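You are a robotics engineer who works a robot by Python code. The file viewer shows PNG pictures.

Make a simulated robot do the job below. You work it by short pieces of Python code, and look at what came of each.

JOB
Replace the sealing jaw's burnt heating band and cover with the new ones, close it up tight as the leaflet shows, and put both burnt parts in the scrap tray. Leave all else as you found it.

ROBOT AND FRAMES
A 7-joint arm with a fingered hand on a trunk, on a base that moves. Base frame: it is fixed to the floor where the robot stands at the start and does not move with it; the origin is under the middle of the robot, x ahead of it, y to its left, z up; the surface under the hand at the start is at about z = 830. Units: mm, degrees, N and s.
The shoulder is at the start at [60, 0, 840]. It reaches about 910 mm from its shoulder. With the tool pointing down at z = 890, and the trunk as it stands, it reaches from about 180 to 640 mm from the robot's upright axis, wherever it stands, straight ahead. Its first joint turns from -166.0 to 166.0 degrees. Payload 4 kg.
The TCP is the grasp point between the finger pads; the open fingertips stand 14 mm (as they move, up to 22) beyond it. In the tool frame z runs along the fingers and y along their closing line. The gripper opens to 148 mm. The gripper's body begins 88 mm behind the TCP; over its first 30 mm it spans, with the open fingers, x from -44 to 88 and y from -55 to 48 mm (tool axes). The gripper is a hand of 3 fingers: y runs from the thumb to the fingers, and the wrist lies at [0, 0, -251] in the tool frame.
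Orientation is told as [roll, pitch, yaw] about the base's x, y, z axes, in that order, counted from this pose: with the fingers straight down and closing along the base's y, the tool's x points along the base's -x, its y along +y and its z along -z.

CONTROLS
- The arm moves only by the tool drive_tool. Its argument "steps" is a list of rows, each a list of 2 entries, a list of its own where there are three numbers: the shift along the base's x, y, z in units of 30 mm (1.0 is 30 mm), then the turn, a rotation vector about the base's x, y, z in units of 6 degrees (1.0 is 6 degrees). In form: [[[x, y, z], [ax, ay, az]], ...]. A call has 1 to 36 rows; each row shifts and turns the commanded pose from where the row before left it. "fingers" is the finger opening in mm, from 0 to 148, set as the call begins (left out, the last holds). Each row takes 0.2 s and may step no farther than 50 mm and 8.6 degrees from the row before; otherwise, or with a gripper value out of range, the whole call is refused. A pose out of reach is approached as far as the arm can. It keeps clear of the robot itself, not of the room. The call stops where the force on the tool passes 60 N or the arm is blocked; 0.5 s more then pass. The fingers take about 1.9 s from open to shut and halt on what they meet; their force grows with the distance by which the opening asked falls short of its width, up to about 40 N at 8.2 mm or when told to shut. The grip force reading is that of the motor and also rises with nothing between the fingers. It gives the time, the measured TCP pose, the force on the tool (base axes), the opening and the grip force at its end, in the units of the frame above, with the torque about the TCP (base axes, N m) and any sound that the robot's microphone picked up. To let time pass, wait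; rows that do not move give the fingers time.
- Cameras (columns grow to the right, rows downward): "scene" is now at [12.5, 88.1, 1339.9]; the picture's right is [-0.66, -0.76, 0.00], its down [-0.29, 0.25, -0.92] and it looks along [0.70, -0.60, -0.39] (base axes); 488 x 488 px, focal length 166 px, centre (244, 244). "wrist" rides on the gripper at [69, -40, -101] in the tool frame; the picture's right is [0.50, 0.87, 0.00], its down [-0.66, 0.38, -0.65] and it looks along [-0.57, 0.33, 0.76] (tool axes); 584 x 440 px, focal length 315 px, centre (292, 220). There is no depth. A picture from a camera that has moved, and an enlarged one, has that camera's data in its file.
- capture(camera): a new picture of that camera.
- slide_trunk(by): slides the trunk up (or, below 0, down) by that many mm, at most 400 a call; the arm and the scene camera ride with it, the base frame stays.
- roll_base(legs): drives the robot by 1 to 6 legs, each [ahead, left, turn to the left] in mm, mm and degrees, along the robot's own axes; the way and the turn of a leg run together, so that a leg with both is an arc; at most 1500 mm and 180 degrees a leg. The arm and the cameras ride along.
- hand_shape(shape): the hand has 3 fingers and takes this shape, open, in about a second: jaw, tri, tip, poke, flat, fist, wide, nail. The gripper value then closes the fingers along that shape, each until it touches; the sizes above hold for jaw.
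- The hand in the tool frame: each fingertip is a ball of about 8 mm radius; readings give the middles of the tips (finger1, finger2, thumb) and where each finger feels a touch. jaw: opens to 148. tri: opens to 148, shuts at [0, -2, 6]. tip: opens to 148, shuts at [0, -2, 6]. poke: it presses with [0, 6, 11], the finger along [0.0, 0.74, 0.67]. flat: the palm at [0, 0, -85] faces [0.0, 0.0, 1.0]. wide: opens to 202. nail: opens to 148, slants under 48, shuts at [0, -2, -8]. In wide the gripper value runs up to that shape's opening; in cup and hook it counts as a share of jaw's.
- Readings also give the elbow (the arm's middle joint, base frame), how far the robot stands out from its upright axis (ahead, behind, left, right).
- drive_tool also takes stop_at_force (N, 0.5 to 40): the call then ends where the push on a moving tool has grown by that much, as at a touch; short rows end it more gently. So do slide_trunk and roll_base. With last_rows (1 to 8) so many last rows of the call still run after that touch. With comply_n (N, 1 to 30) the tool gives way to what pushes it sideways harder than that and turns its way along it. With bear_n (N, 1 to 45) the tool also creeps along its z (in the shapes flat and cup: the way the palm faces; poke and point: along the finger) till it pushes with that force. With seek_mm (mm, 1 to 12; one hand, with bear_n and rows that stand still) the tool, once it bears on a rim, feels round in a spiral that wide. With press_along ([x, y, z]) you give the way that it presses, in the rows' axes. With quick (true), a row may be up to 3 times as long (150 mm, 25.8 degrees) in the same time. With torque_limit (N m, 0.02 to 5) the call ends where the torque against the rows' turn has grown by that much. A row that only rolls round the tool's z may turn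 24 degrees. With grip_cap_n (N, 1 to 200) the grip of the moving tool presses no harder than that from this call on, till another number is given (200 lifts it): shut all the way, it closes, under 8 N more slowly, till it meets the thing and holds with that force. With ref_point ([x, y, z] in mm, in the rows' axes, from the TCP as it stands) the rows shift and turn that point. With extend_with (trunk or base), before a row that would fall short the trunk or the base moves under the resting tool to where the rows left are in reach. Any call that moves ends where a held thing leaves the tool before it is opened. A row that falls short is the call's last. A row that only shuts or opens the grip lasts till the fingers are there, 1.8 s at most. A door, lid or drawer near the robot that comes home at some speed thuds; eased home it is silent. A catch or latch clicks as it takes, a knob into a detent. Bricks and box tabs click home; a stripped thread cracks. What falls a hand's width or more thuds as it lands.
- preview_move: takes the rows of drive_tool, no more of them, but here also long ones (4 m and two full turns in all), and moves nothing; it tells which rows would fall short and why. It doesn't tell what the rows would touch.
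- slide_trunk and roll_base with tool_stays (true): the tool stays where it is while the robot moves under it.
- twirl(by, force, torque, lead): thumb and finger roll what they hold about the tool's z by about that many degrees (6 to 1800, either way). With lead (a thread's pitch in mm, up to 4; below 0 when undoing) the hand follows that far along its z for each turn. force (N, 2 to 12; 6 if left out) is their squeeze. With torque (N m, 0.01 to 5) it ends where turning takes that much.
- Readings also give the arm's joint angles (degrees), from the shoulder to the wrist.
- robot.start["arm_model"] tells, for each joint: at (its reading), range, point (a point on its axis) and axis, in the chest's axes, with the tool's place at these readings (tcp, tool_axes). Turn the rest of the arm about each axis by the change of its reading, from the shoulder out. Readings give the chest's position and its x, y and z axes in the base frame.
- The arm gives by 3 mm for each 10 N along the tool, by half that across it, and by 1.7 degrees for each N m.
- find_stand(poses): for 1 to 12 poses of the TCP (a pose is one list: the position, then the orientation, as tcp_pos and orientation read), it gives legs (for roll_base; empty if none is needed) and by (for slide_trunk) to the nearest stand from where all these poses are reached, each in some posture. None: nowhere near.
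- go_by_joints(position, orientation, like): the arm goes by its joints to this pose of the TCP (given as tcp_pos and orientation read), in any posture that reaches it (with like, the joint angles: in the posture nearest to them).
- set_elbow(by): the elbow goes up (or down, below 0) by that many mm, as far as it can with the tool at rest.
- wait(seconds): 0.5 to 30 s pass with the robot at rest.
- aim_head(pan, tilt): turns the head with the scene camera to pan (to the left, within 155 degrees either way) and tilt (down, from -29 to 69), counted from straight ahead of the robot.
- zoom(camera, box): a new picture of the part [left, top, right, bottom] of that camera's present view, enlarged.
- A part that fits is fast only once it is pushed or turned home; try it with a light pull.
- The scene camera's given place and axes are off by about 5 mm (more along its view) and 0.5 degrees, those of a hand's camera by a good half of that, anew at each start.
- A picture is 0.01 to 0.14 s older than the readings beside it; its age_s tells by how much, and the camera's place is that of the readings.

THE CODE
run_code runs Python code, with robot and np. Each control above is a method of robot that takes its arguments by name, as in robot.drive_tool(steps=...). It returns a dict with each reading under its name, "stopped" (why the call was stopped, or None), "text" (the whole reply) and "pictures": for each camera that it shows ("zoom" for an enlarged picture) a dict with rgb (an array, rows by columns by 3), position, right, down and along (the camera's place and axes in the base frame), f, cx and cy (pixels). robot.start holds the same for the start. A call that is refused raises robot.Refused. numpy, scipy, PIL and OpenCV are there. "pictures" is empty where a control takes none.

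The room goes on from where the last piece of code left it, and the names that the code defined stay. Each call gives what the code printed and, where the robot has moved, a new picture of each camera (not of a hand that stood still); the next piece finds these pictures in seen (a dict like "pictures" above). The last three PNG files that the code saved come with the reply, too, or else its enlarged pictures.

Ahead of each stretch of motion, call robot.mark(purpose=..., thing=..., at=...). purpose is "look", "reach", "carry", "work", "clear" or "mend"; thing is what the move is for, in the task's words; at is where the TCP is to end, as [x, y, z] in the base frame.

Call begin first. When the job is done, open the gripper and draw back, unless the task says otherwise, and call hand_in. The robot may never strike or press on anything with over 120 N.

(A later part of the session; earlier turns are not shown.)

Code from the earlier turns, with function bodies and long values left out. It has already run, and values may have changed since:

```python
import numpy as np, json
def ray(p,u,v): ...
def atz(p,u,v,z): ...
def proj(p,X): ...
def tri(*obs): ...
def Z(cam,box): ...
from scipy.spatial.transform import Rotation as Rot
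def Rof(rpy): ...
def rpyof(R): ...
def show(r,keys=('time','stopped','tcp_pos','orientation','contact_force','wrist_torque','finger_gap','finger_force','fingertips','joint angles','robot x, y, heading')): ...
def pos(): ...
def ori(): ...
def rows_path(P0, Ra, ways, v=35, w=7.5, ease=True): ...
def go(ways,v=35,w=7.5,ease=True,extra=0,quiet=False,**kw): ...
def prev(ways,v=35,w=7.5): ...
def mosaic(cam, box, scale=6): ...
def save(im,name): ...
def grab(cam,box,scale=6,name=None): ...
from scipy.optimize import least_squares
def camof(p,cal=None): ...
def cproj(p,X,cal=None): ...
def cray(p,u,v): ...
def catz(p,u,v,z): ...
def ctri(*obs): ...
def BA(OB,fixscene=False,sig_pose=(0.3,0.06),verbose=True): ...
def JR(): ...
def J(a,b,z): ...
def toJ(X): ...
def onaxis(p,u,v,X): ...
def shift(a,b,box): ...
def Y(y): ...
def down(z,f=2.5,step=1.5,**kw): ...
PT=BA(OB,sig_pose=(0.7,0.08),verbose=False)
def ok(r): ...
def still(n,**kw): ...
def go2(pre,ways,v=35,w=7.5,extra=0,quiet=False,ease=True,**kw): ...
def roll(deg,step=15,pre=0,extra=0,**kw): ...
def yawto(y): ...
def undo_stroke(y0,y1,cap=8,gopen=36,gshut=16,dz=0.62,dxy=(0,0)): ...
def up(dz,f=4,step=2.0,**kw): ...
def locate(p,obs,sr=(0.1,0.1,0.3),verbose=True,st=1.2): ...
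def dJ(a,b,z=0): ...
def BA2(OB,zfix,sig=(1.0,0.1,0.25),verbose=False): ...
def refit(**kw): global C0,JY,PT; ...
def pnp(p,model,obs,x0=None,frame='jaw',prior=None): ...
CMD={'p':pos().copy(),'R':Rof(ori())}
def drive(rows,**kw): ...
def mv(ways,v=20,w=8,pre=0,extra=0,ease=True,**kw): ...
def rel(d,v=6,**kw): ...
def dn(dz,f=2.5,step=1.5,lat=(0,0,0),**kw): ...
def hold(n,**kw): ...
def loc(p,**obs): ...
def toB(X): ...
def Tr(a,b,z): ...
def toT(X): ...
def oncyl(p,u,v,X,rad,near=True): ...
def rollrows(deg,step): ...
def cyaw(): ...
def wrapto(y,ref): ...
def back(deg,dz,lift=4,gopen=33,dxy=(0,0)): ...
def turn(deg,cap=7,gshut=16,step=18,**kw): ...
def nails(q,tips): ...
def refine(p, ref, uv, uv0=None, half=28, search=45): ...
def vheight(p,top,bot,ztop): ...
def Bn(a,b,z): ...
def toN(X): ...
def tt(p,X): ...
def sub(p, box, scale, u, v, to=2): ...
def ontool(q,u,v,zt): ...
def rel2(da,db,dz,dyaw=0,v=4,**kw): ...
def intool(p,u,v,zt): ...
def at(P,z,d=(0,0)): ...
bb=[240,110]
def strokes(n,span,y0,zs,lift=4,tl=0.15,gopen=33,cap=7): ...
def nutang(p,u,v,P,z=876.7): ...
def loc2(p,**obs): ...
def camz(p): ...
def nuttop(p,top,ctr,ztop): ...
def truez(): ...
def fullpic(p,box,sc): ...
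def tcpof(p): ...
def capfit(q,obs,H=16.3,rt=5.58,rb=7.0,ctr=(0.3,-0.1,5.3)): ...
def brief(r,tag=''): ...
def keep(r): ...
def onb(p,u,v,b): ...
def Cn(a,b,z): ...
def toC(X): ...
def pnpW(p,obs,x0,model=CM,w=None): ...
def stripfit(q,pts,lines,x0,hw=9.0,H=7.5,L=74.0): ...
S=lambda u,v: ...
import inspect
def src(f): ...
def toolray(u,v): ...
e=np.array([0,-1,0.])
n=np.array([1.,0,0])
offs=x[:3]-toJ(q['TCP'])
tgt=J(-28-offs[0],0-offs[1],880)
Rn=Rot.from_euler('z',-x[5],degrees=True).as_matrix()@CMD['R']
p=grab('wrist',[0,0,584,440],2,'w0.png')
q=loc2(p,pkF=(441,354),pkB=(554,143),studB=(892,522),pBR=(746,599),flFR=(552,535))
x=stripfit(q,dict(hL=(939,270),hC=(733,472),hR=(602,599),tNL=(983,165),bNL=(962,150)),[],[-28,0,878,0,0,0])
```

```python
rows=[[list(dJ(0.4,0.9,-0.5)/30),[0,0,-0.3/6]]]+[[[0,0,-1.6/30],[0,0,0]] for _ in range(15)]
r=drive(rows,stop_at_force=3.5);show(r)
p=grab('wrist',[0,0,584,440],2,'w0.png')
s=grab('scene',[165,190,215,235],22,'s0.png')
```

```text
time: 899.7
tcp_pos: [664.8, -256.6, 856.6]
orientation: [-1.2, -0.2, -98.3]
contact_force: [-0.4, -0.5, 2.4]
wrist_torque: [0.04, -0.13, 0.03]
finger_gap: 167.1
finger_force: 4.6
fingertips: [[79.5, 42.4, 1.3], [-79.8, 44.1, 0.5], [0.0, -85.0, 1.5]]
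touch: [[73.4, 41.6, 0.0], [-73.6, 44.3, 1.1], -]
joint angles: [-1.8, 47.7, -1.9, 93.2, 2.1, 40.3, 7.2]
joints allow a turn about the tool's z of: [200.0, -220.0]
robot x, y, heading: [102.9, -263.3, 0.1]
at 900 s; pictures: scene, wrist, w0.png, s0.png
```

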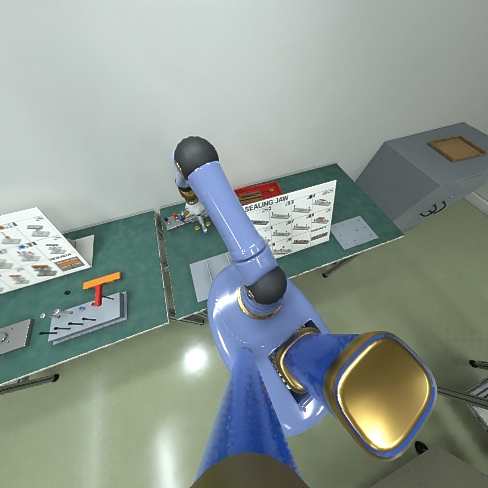

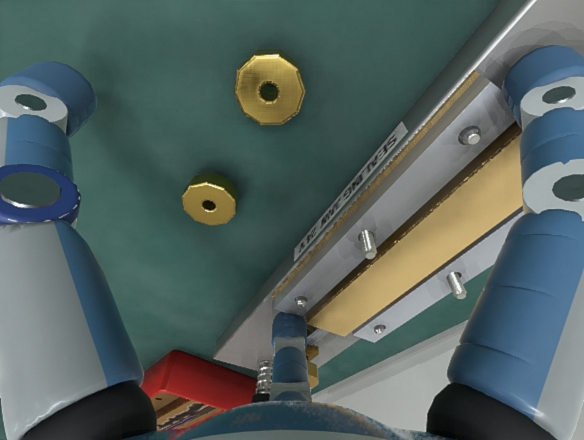

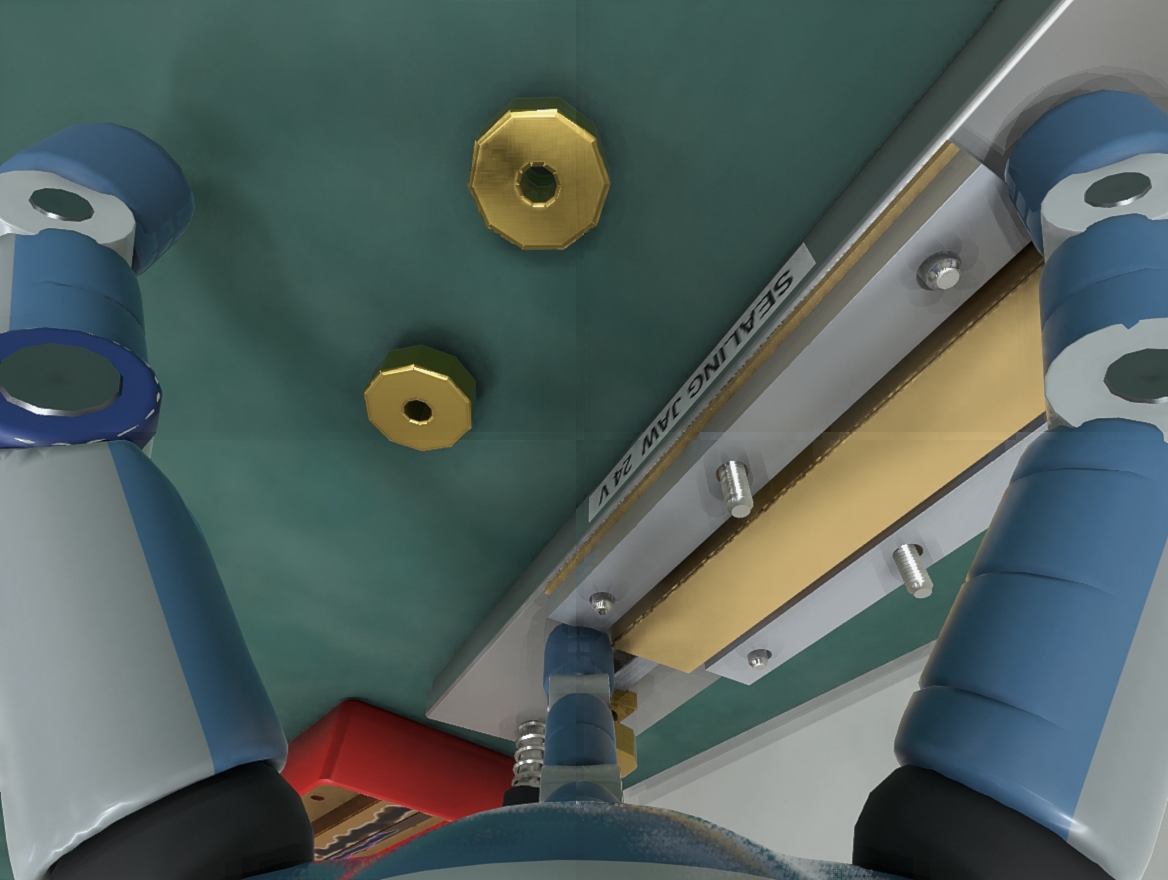

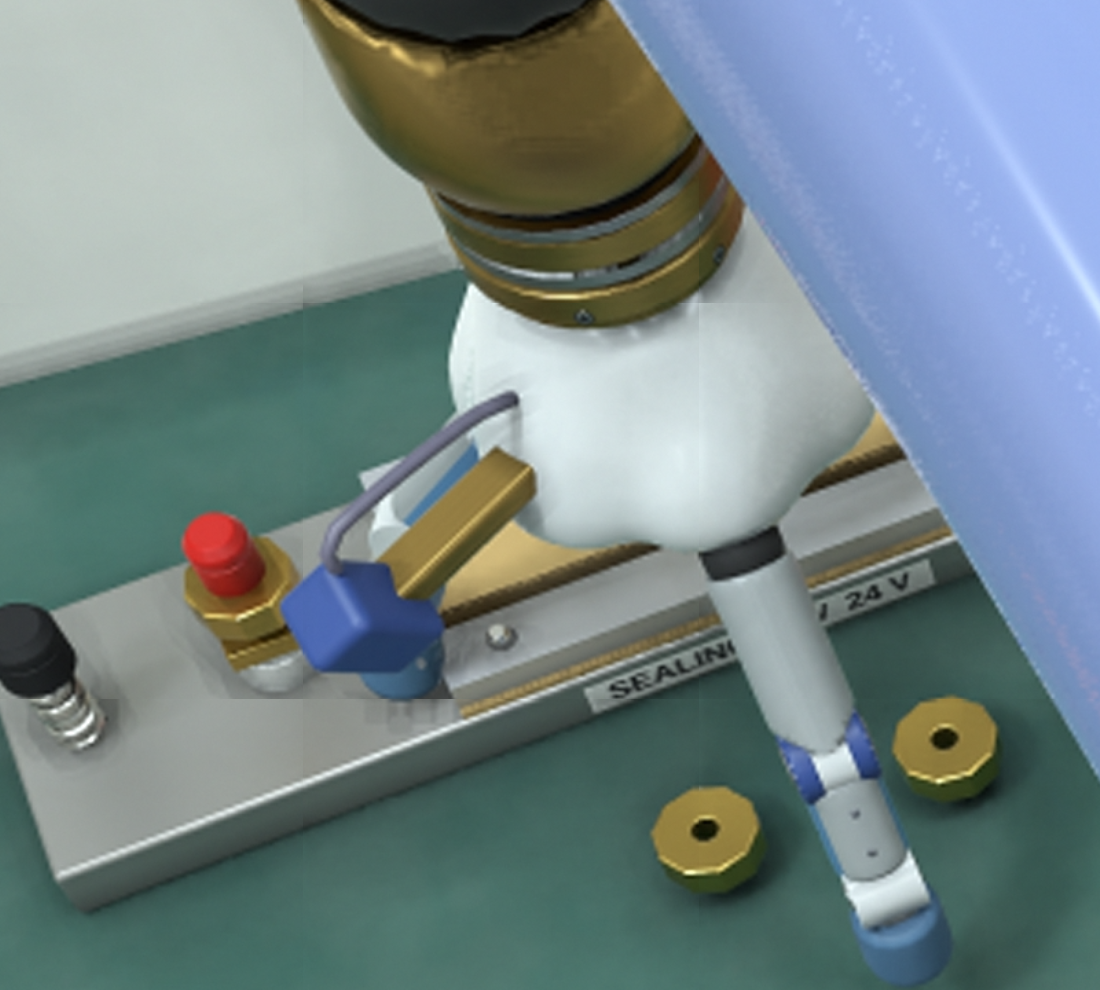

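```python
q=loc2(p,pFL=(946,277),studF=(741,510),pFR=(603,608),studB=(923,592),pBR=(757,662))
for k,uv in (('pkF',(418,410)),('pkB',(539,183))): print(k,toJ(catz(q,*uv,846.3)),catz(q,*uv,846.3))
robot.mark(purpose='clear',thing='front clamp strip',at=[float(v) for v in J(-80,14,922)])
r=mv([(CMD['p']+np.array([0,0,22.]),None),(J(-80,14,922),None)],v=20,pre=3,fingers=180)
p=grab('wrist',[0,0,584,440],2,'w0.png')
s=grab('scene',[165,190,215,235],22,'s0.png')
```

```text
res [[0.3, 0.2], [-0.3, -0.8], [-1.0, -0.2], [-1.4, -0.8], [1.9, 2.0]] tcp(jaw) [-67.7  -0.2 857.6] rpy [ -1.2  -0.2 -98.3] true-cmd [-0.5 -1.   2.1]
pkF [-96.2 -28.6 846.3] [ 631.9 -282.   846.3]
pkB [-95.4  32.1 846.3] [ 641.4 -222.   846.3]
 902.5 [652.9, -242.2, 921.4] [-1.3, -0.3, -98.3] F [-0.2, -0.1, -0.8] T -0.01 gap 180.2 0.0
at 903 s; pictures: scene, wrist, w0.png, s0.png
```

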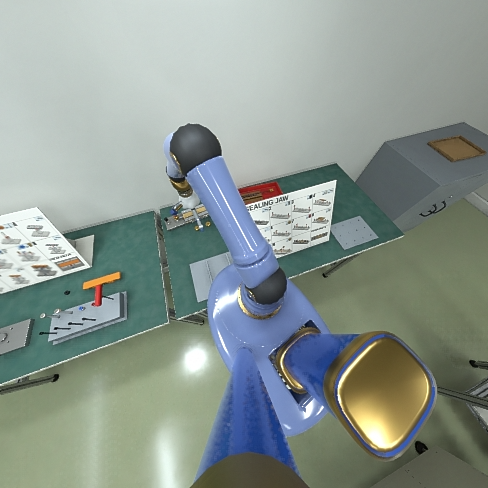

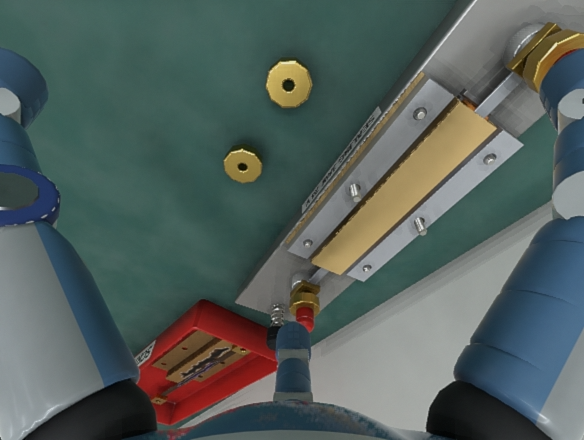

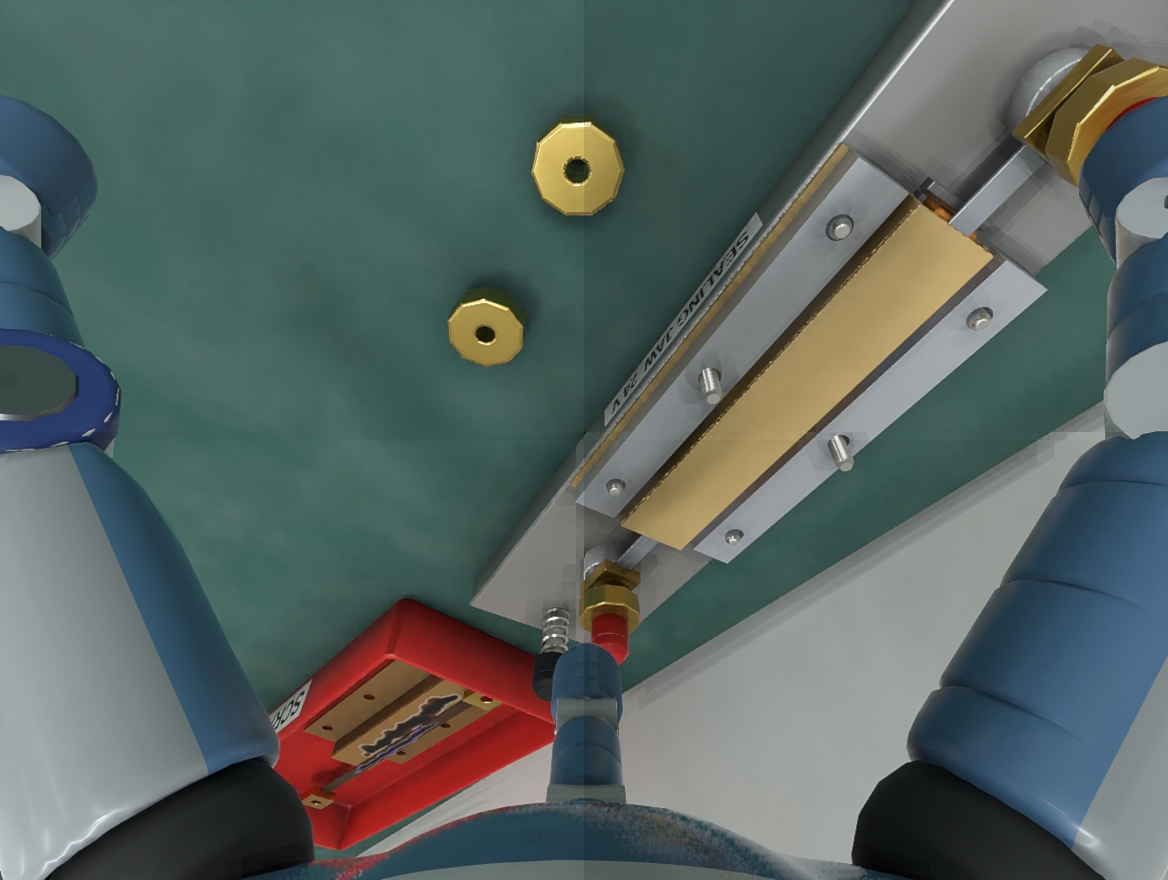

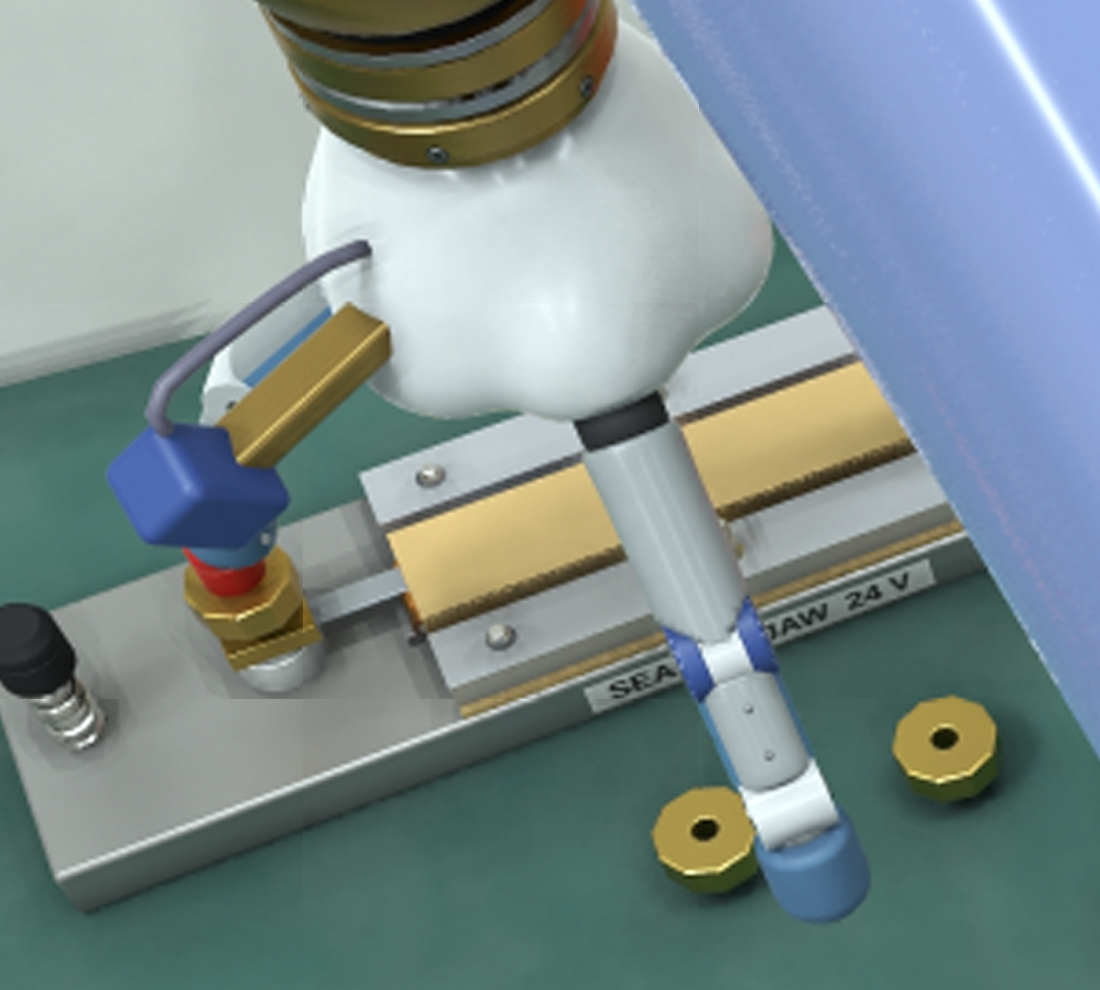

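```python
PT['pkB']=np.array([641.5,-222.0,846.3]);PT['pkF']=np.array([632.2,-282.1,846.3])
robot.mark(purpose='reach',thing='rear thumb nut',at=[641.5,-222.0,846.8])
r=keep(robot.hand_shape(shape='tip'))
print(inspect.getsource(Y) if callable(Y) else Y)
r=mv([(at(PT['pkB'],905),Y(-45)),(at(PT['pkB'],868),Y(0))],v=20,w=8,fingers=42,grip_cap_n=7,extra=1)
p=grab('wrist',[0,0,584,440],2,'w0.png')
print(r['fingertips'])
```

```text
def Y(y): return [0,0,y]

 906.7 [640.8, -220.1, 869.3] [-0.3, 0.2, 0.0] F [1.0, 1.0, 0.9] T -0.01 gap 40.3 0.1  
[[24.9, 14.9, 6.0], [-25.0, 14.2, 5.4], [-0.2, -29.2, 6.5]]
at 907 s; pictures: scene, wrist, w0.png
```

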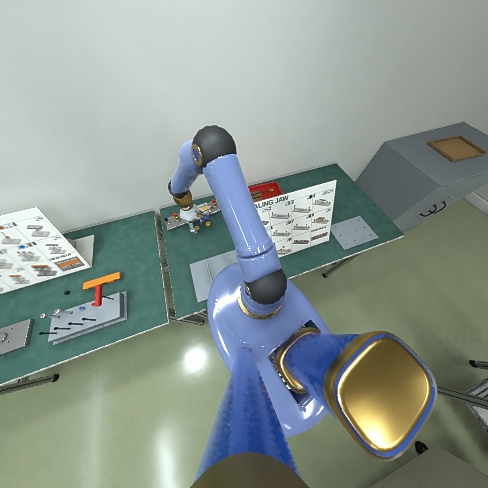

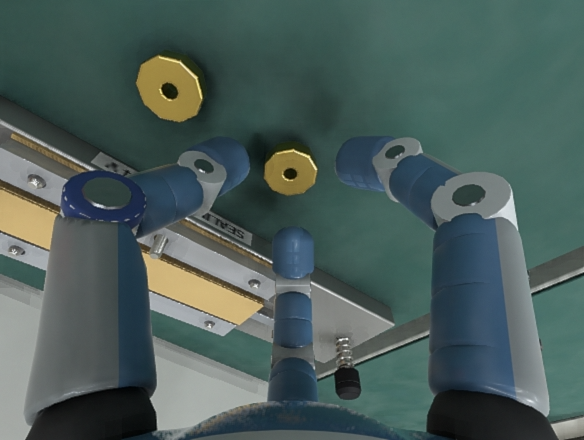

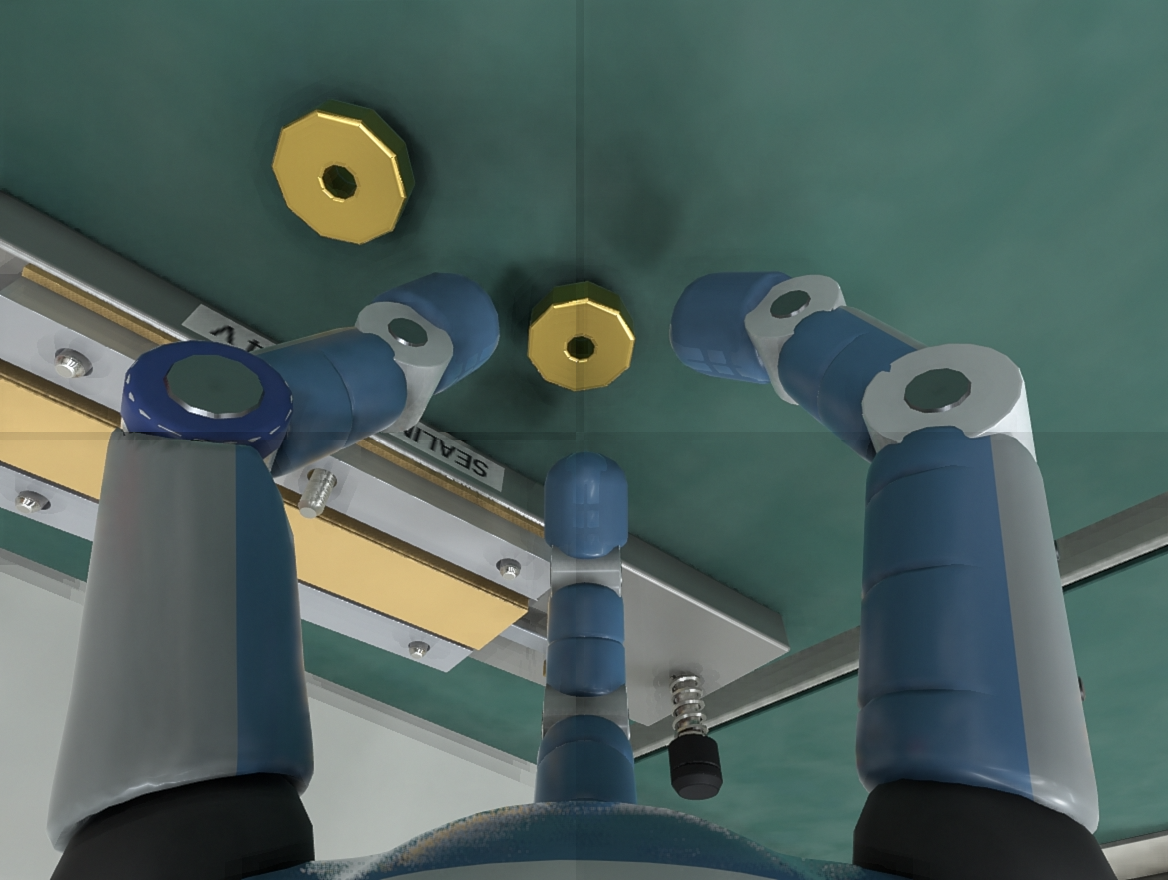

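```python
q=loc2(p,pkF=(339,182),pkB=(580,348),pFR=(66,366),pBR=(27,503),studF=(309,509),pFL=(507,570),pBL=(417,651),blkL=(697,789))
d=PT['pkB']-q['TCP'];print(d)
r=dn(q['TCP'][2]-846.8,f=4,step=4,lat=(d[0],d[1],0))
print(truez())
r=hold(4,fingers=16,grip_cap_n=7)
p=grab('wrist',[0,0,584,440],2,'w0.png')
```

```text
res [[0.2, 0.1], [0.2, -1.0], [1.2, -0.6], [-0.8, 0.7], [-1.5, -0.6], [1.5, 2.3], [-0.5, 1.1], [-0.5, -1.4]] tcp(jaw) [-95.8  32.8 868.8] rpy [-0.3  0.2 -0.2] true-cmd [-0.6  0.7  0.8]
[  0.5  -0.7 -22.5]
time: 908.6
tcp_pos: [642.1, -222.2, 846.9]
orientation: [-0.3, 0.2, -0.1]
contact_force: [-0.1, -0.3, 1.6]
wrist_torque: [-0.05, 0.0, 0.01]
finger_gap: 40.3
finger_force: 0.1
fingertips: [[24.9, 14.9, 6.0], [-25.0, 14.2, 5.4], [-0.2, -29.2, 6.5]]
joint angles: [9.3, 47.6, 18.7, 99.8, -23.9, 36.6, -66.8]
joints allow a turn about the tool's z of: [300.0, -130.0]
robot x, y, heading: [102.9, -263.3, 0.1]
847.0
time: 910.4
tcp_pos: [642.1, -222.0, 846.7]
orientation: [-0.3, 0.2, -0.1]
contact_force: [0.6, 0.3, -0.2]
mean force: [0.03, -0.03, 0.18]
wrist_torque: [0.02, -0.04, 0.0]
finger_gap: 24.7
finger_force: 4.9
fingertips: [[16.0, 9.0, 5.0], [-16.1, 8.6, 5.0], [0.0, -18.0, 4.7]]
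touch: [[9.6, 8.0, 5.1], [-11.1, 5.6, 4.3], [-1.2, -11.7, 5.4]]
joint angles: [9.3, 47.6, 18.7, 99.8, -23.9, 36.6, -66.8]
joints allow a turn about the tool's z of: [300.0, -130.0]
robot x, y, heading: [102.9, -263.3, 0.1]
at 910 s; pictures: scene, wrist, w0.png
```

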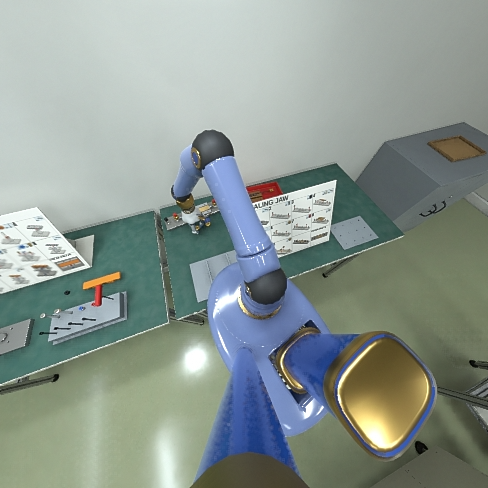

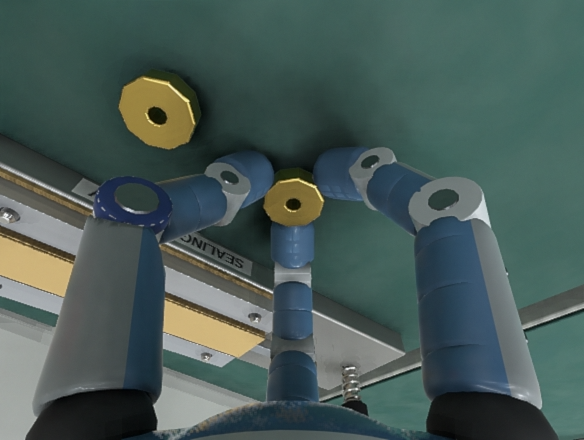

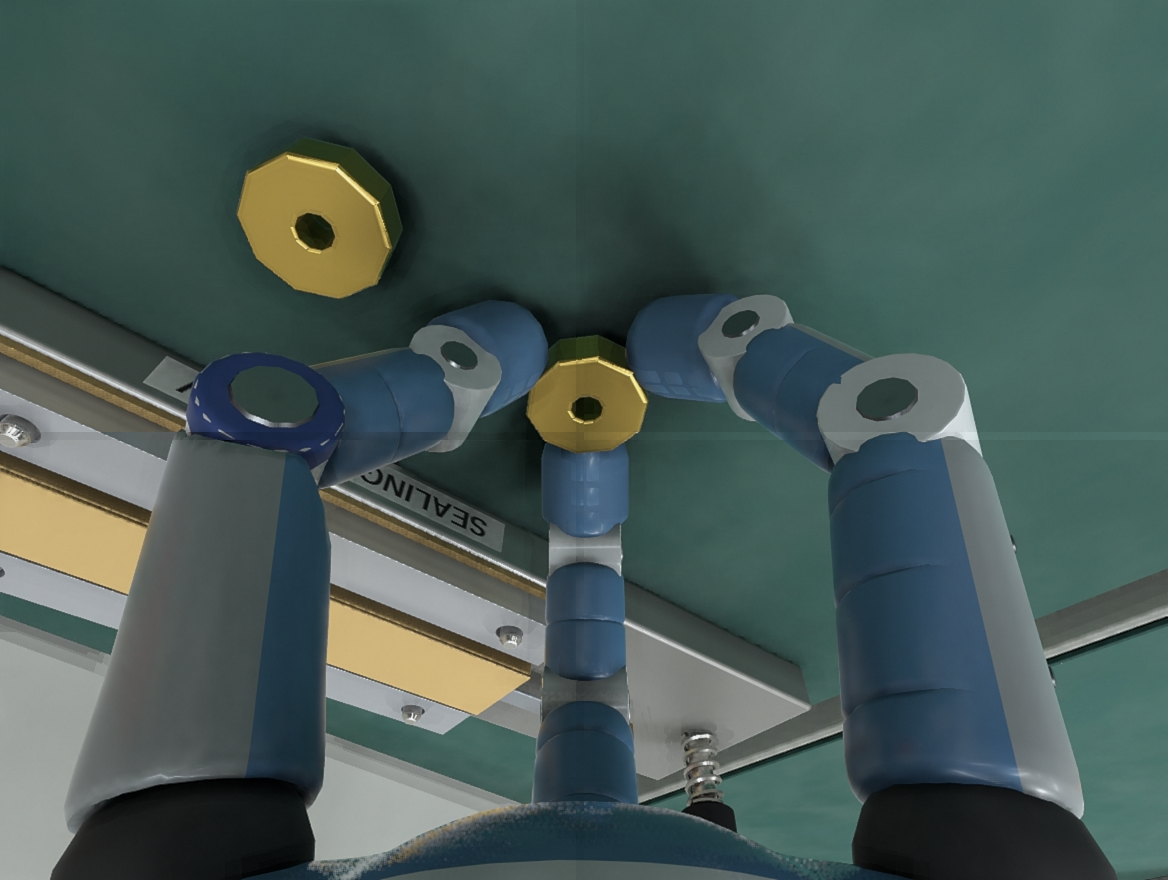

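```python
S=J(28,0,867.8)
robot.mark(purpose='carry',thing='rear thumb nut',at=[float(S[0]),float(S[1]),876.0])
r=mv([(at(CMD['p'],872),None),(J(-70,25,898),Y(12)),(J(10,4,898),Y(48)),(at(S,889.5),Y(55))],v=15,w=7,extra=1)
p=grab('wrist',[0,0,584,440],2,'w0.png')
z=grab('wrist',[240,110,350,240],8,'w1.png')
```

```text
913.5 [759.5, -272.0, 888.5] [-0.3, -0.3, 55.1] F [-0.7, 0.4, -1.3] T 0.02 gap 23.8 4.9
at 914 s; pictures: scene, wrist, w0.png, w1.png
```

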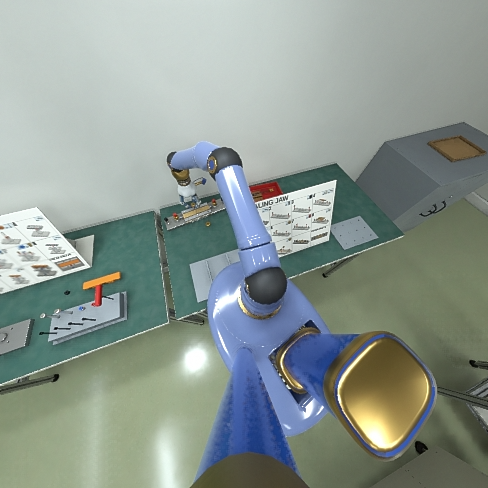

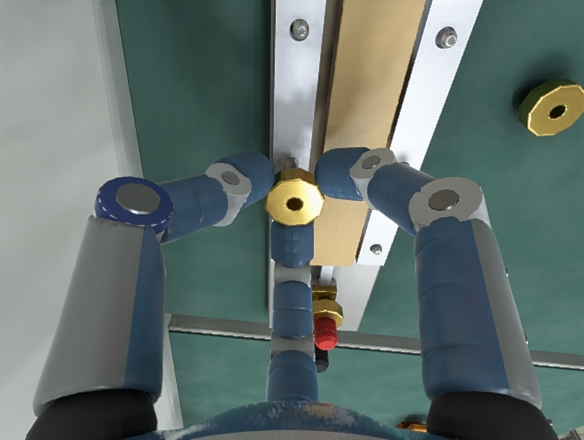

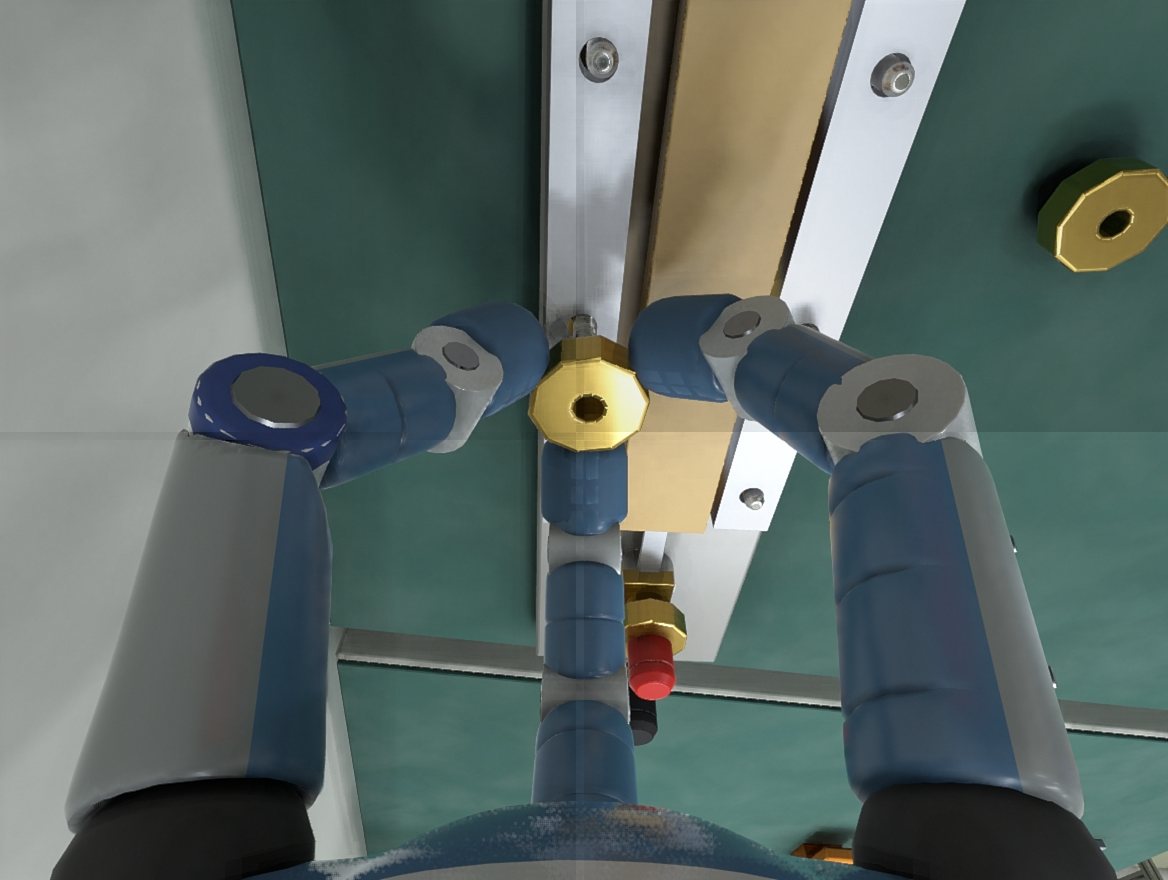

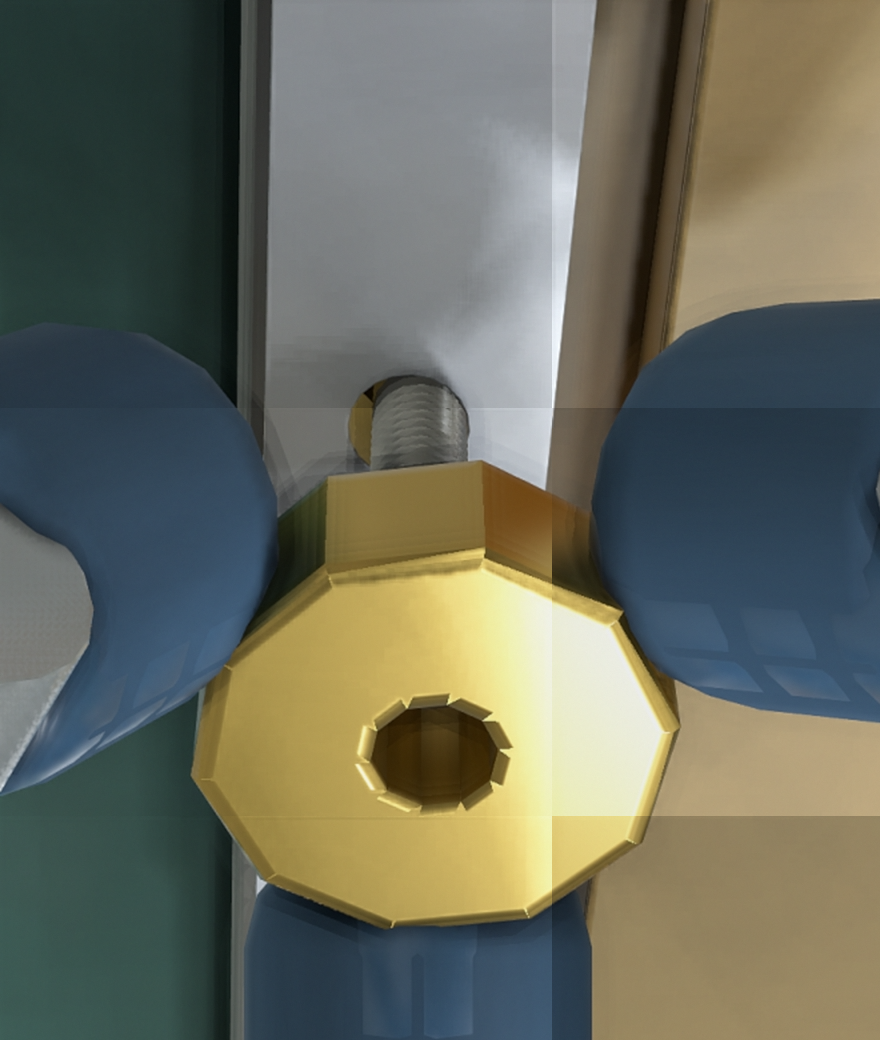

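```python
q=loc2(p,pBR=(600,62),pFR=(901,81),pFL=(756,501),capLt=(654,689),pkF=(1115,225))
N=ontool(q,*sub(0,bb,8,434,753),0.5)
print('nut top',toJ(N),'tool',(N-q['TCP'])@q['R'])
B=catz(q,*sub(0,bb,8,419,420),855.3);print('stud base',toJ(B))
print(toJ(PT['studB']))
# corners of the nut's top face -> tilt
C=[(329,574),(484,554),(622,613),(677,727),(640,843),(528,916),(392,926),(271,876),(194,775),(229,667)]
def nutfit(q,C,x0,R=13.0):
    uv=[sub(0,bb,8,*c) for c in C]
    def res(x):
        Rm=Rot.from_euler('xy',x[3:5],degrees=True).as_matrix();o=[]
        for i,w in enumerate(uv):
            a=np.radians(x[5]+sg*36*i);o.append(cproj(q,x[:3]+Rm@np.array([x[6]*np.cos(a),x[6]*np.sin(a),0]))-w)
        o.append([(x[2]-x0[2])*0.5]);return np.concatenate(o)
    best=None
    for sg in (1,-1):
        for a0 in range(0,360,90):
            s=least_squares(res,np.r_[x0,0,0,a0,R])
            if best is None or s.cost<best.cost: best=s
    print('nut',toJ(best.x[:3]),'tilt',best.x[3:5].round(1),'R',best.x[6].round(2),'rms',np.sqrt(2*best.cost/20).round(2));return best.x
x=nutfit(q,C,N)
```

```text
res [[1.2, -0.8], [-1.2, -0.9], [0.4, 3.6], [-0.2, -0.6], [-0.5, 0.2]] tcp(jaw) [ 28.1  -0.2 889.5] rpy [-0.3 -0.3 54.8] true-cmd [ 0.1 -0.2 -0. ]
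nut top [ 27.1   0.2 889. ] tool [0.1 1.1 0.5]
stud base [ 28.2   0.2 855.3]
[ 28.3  -0.2 867.8]
nut [ 27.    0.2 889. ] tilt [   0.  -181.6] R -12.61 rms 0.85
at 914 s; pictures: none, as the robot has not moved
```

```python
r=dn(15,f=3,step=2,lat=dJ(0.8,-0.1,0))
print(truez())
z=grab('wrist',[240,110,350,240],8,'w1.png')
```

```text
time: 915.2
tcp_pos: [761.0, -270.7, 885.0]
orientation: [-0.4, -0.2, 55.0]
contact_force: [-1.0, 0.3, 0.3]
wrist_torque: [-0.04, 0.01, 0.03]
finger_gap: 23.6
finger_force: 5.7
fingertips: [[17.2, 10.4, 6.0], [-16.1, 10.1, 4.5], [0.5, -17.4, 5.6]]
touch: [[10.7, 8.1, 4.8], [-11.5, 6.5, 6.0], [-1.0, -11.1, 4.8]]
joint angles: [17.6, 62.4, 32.8, 65.4, -33.5, 60.6, -128.3]
joints allow a turn about the tool's z of: [340.0, -50.0]
robot x, y, heading: [102.9, -263.3, 0.1]
stopped in row 6: the force on the tool changed by as much as was asked; the commanded pose now lies on the row's line, as far along as the tool got
884.7
at 915 s; pictures: scene, wrist, w1.png
```

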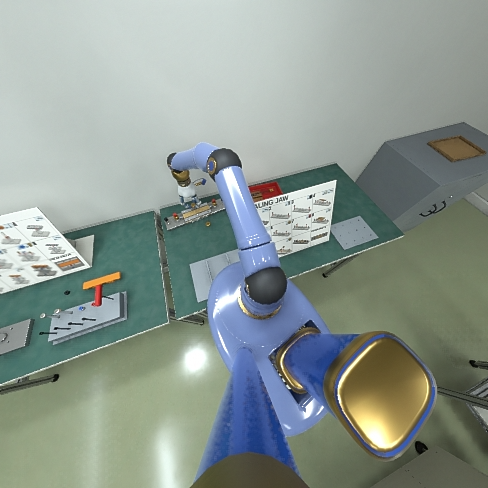

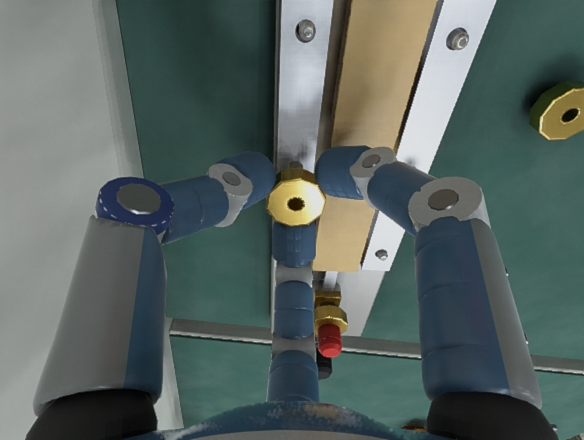

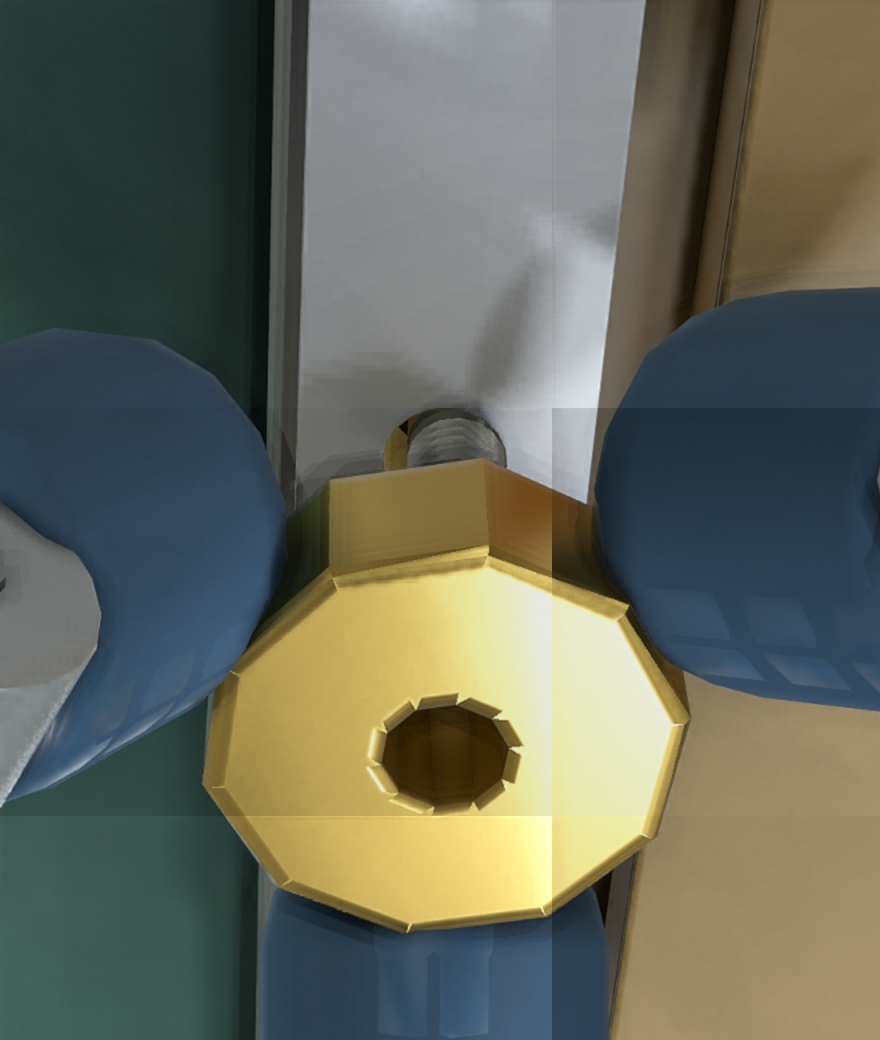

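```python
p=grab('wrist',[0,0,584,440],2,'w0.png')
print(CMD['p'],pos())
```

```text
[ 759.7 -271.7  885. ] [ 761.  -270.7  885. ]
at 915 s; pictures: w0.png
```

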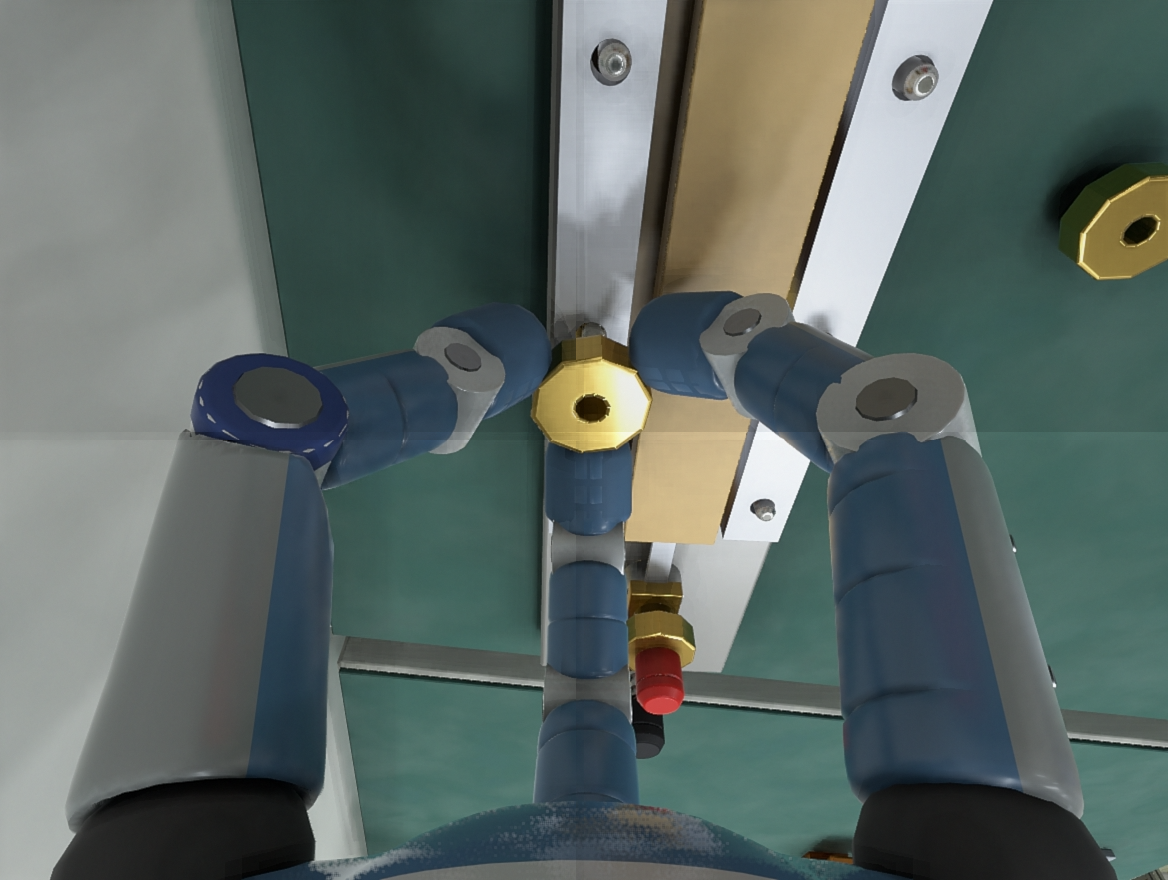

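```python
q=loc2(p,pBR=(616,63),pFR=(924,84),pFL=(767,513),capLt=(661,705),pkF=(1141,231))
N=ontool(q,*sub(0,bb,8,446,755),0.5)
print('nut top',toJ(N),'tool',(N-q['TCP'])@q['R'])
B=catz(q,*sub(0,bb,8,456,454),855.3);print('stud base',toJ(B))
C=[(333,577),(489,551),(628,606),(688,722),(654,839),(547,915),(410,930),(286,884),(205,784),(233,674)]
x=nutfit(q,C,N)
```

```text
res [[-0.6, -0.5], [0.4, -1.3], [0.6, 2.8], [1.1, -1.8], [-1.1, 1.2]] tcp(jaw) [ 30.3   0.5 884.5] rpy [-0.4 -0.2 55. ] true-cmd [ 1.5  0.6 -0.5]
nut top [ 28.8   1.2 884. ] tool [0.  1.7 0.5]
stud base [ 28.3   0.3 855.3]
nut [ 28.7   1.1 884. ] tilt [ 0.2 -2.2] R 12.7 rms 0.76
at 915 s; pictures: none, as the robot has not moved
```

```python
r=dn(10.5,f=3,step=1.5,lat=dJ(-1.1,-0.9,0))
print(truez())
z=grab('wrist',[240,110,350,240],8,'w1.png')
```

```text
time: 917.2
tcp_pos: [759.3, -272.2, 876.7]
orientation: [-0.5, -0.1, 55.1]
contact_force: [1.6, 2.0, -1.1]
wrist_torque: [0.0, -0.01, 0.05]
finger_gap: 23.2
finger_force: 5.1
fingertips: [[16.1, 9.1, 6.1], [-16.1, 9.3, 5.0], [0.2, -17.9, 5.2]]
touch: [[10.3, 8.0, 5.5], [-11.8, 5.8, 5.1], [-1.4, -11.8, 4.9]]
joint angles: [17.8, 62.8, 32.5, 66.1, -33.7, 59.6, -128.1]
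joints allow a turn about the tool's z of: [340.0, -50.0]
robot x, y, heading: [102.9, -263.3, 0.1]
stopped in row 7: the force on the tool changed by as much as was asked; the commanded pose now lies on the row's line, as far along as the tool got
875.8
at 917 s; pictures: scene, wrist, w1.png
```

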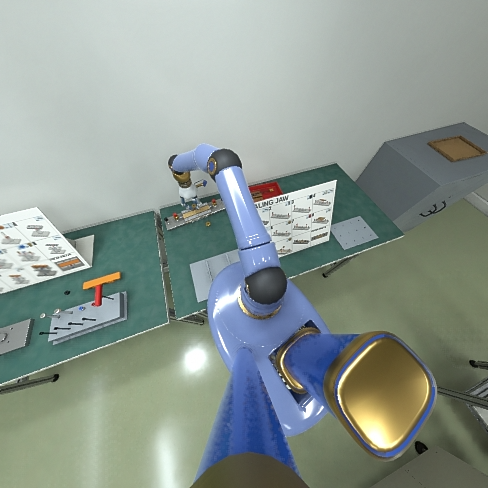

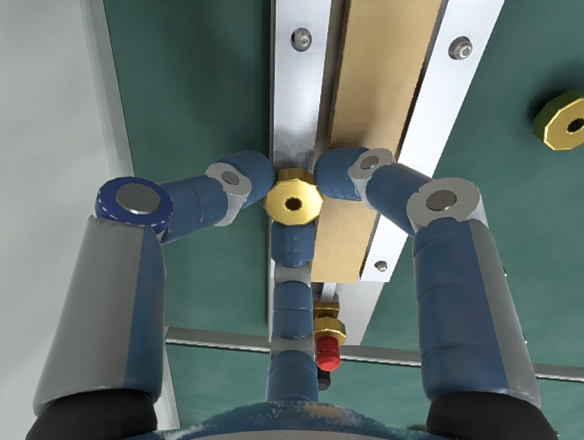

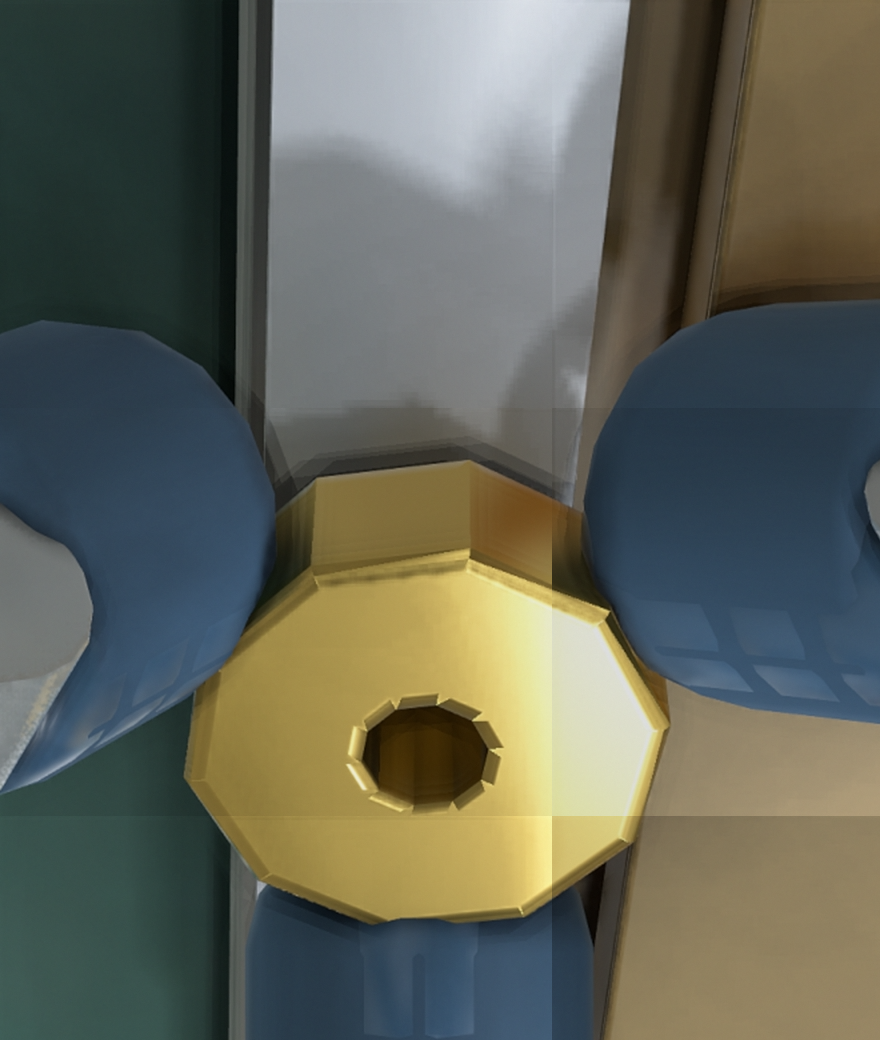

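```python
robot.mark(purpose='work',thing='rear thumb nut',at=[float(S[0]),float(S[1]),872.0])
print(CMD['p'])
r=drive([[[0.4/30,0.4/30,-0.6/30],[0,0,0]]]+rollrows(-223,18),torque_limit=0.2);show(r)
print(truez())
p=grab('wrist',[0,0,584,440],2,'w0.png')
z=grab('wrist',[240,110,350,240],8,'w1.png')
```

```text
[ 758.5 -272.4  876.7]
time: 920.6
tcp_pos: [758.3, -272.5, 875.4]
orientation: [-0.2, 0.2, -168.1]
contact_force: [-1.5, -0.6, -0.2]
wrist_torque: [-0.05, -0.01, 0.03]
finger_gap: 24.8
finger_force: 5.7
fingertips: [[16.3, 9.8, 4.9], [-14.1, 9.6, 4.2], [0.2, -17.9, 5.2]]
touch: [[12.4, 6.2, 4.6], [-8.9, 5.1, 4.0], [-0.1, -12.8, 5.2]]
joint angles: [-6.2, 59.5, -13.9, 65.8, 14.7, 56.1, 68.9]
joints allow a turn about the tool's z of: [120.0, -270.0]
robot x, y, heading: [102.9, -263.4, 0.1]
876.0
at 921 s; pictures: scene, wrist, w0.png, w1.png
```

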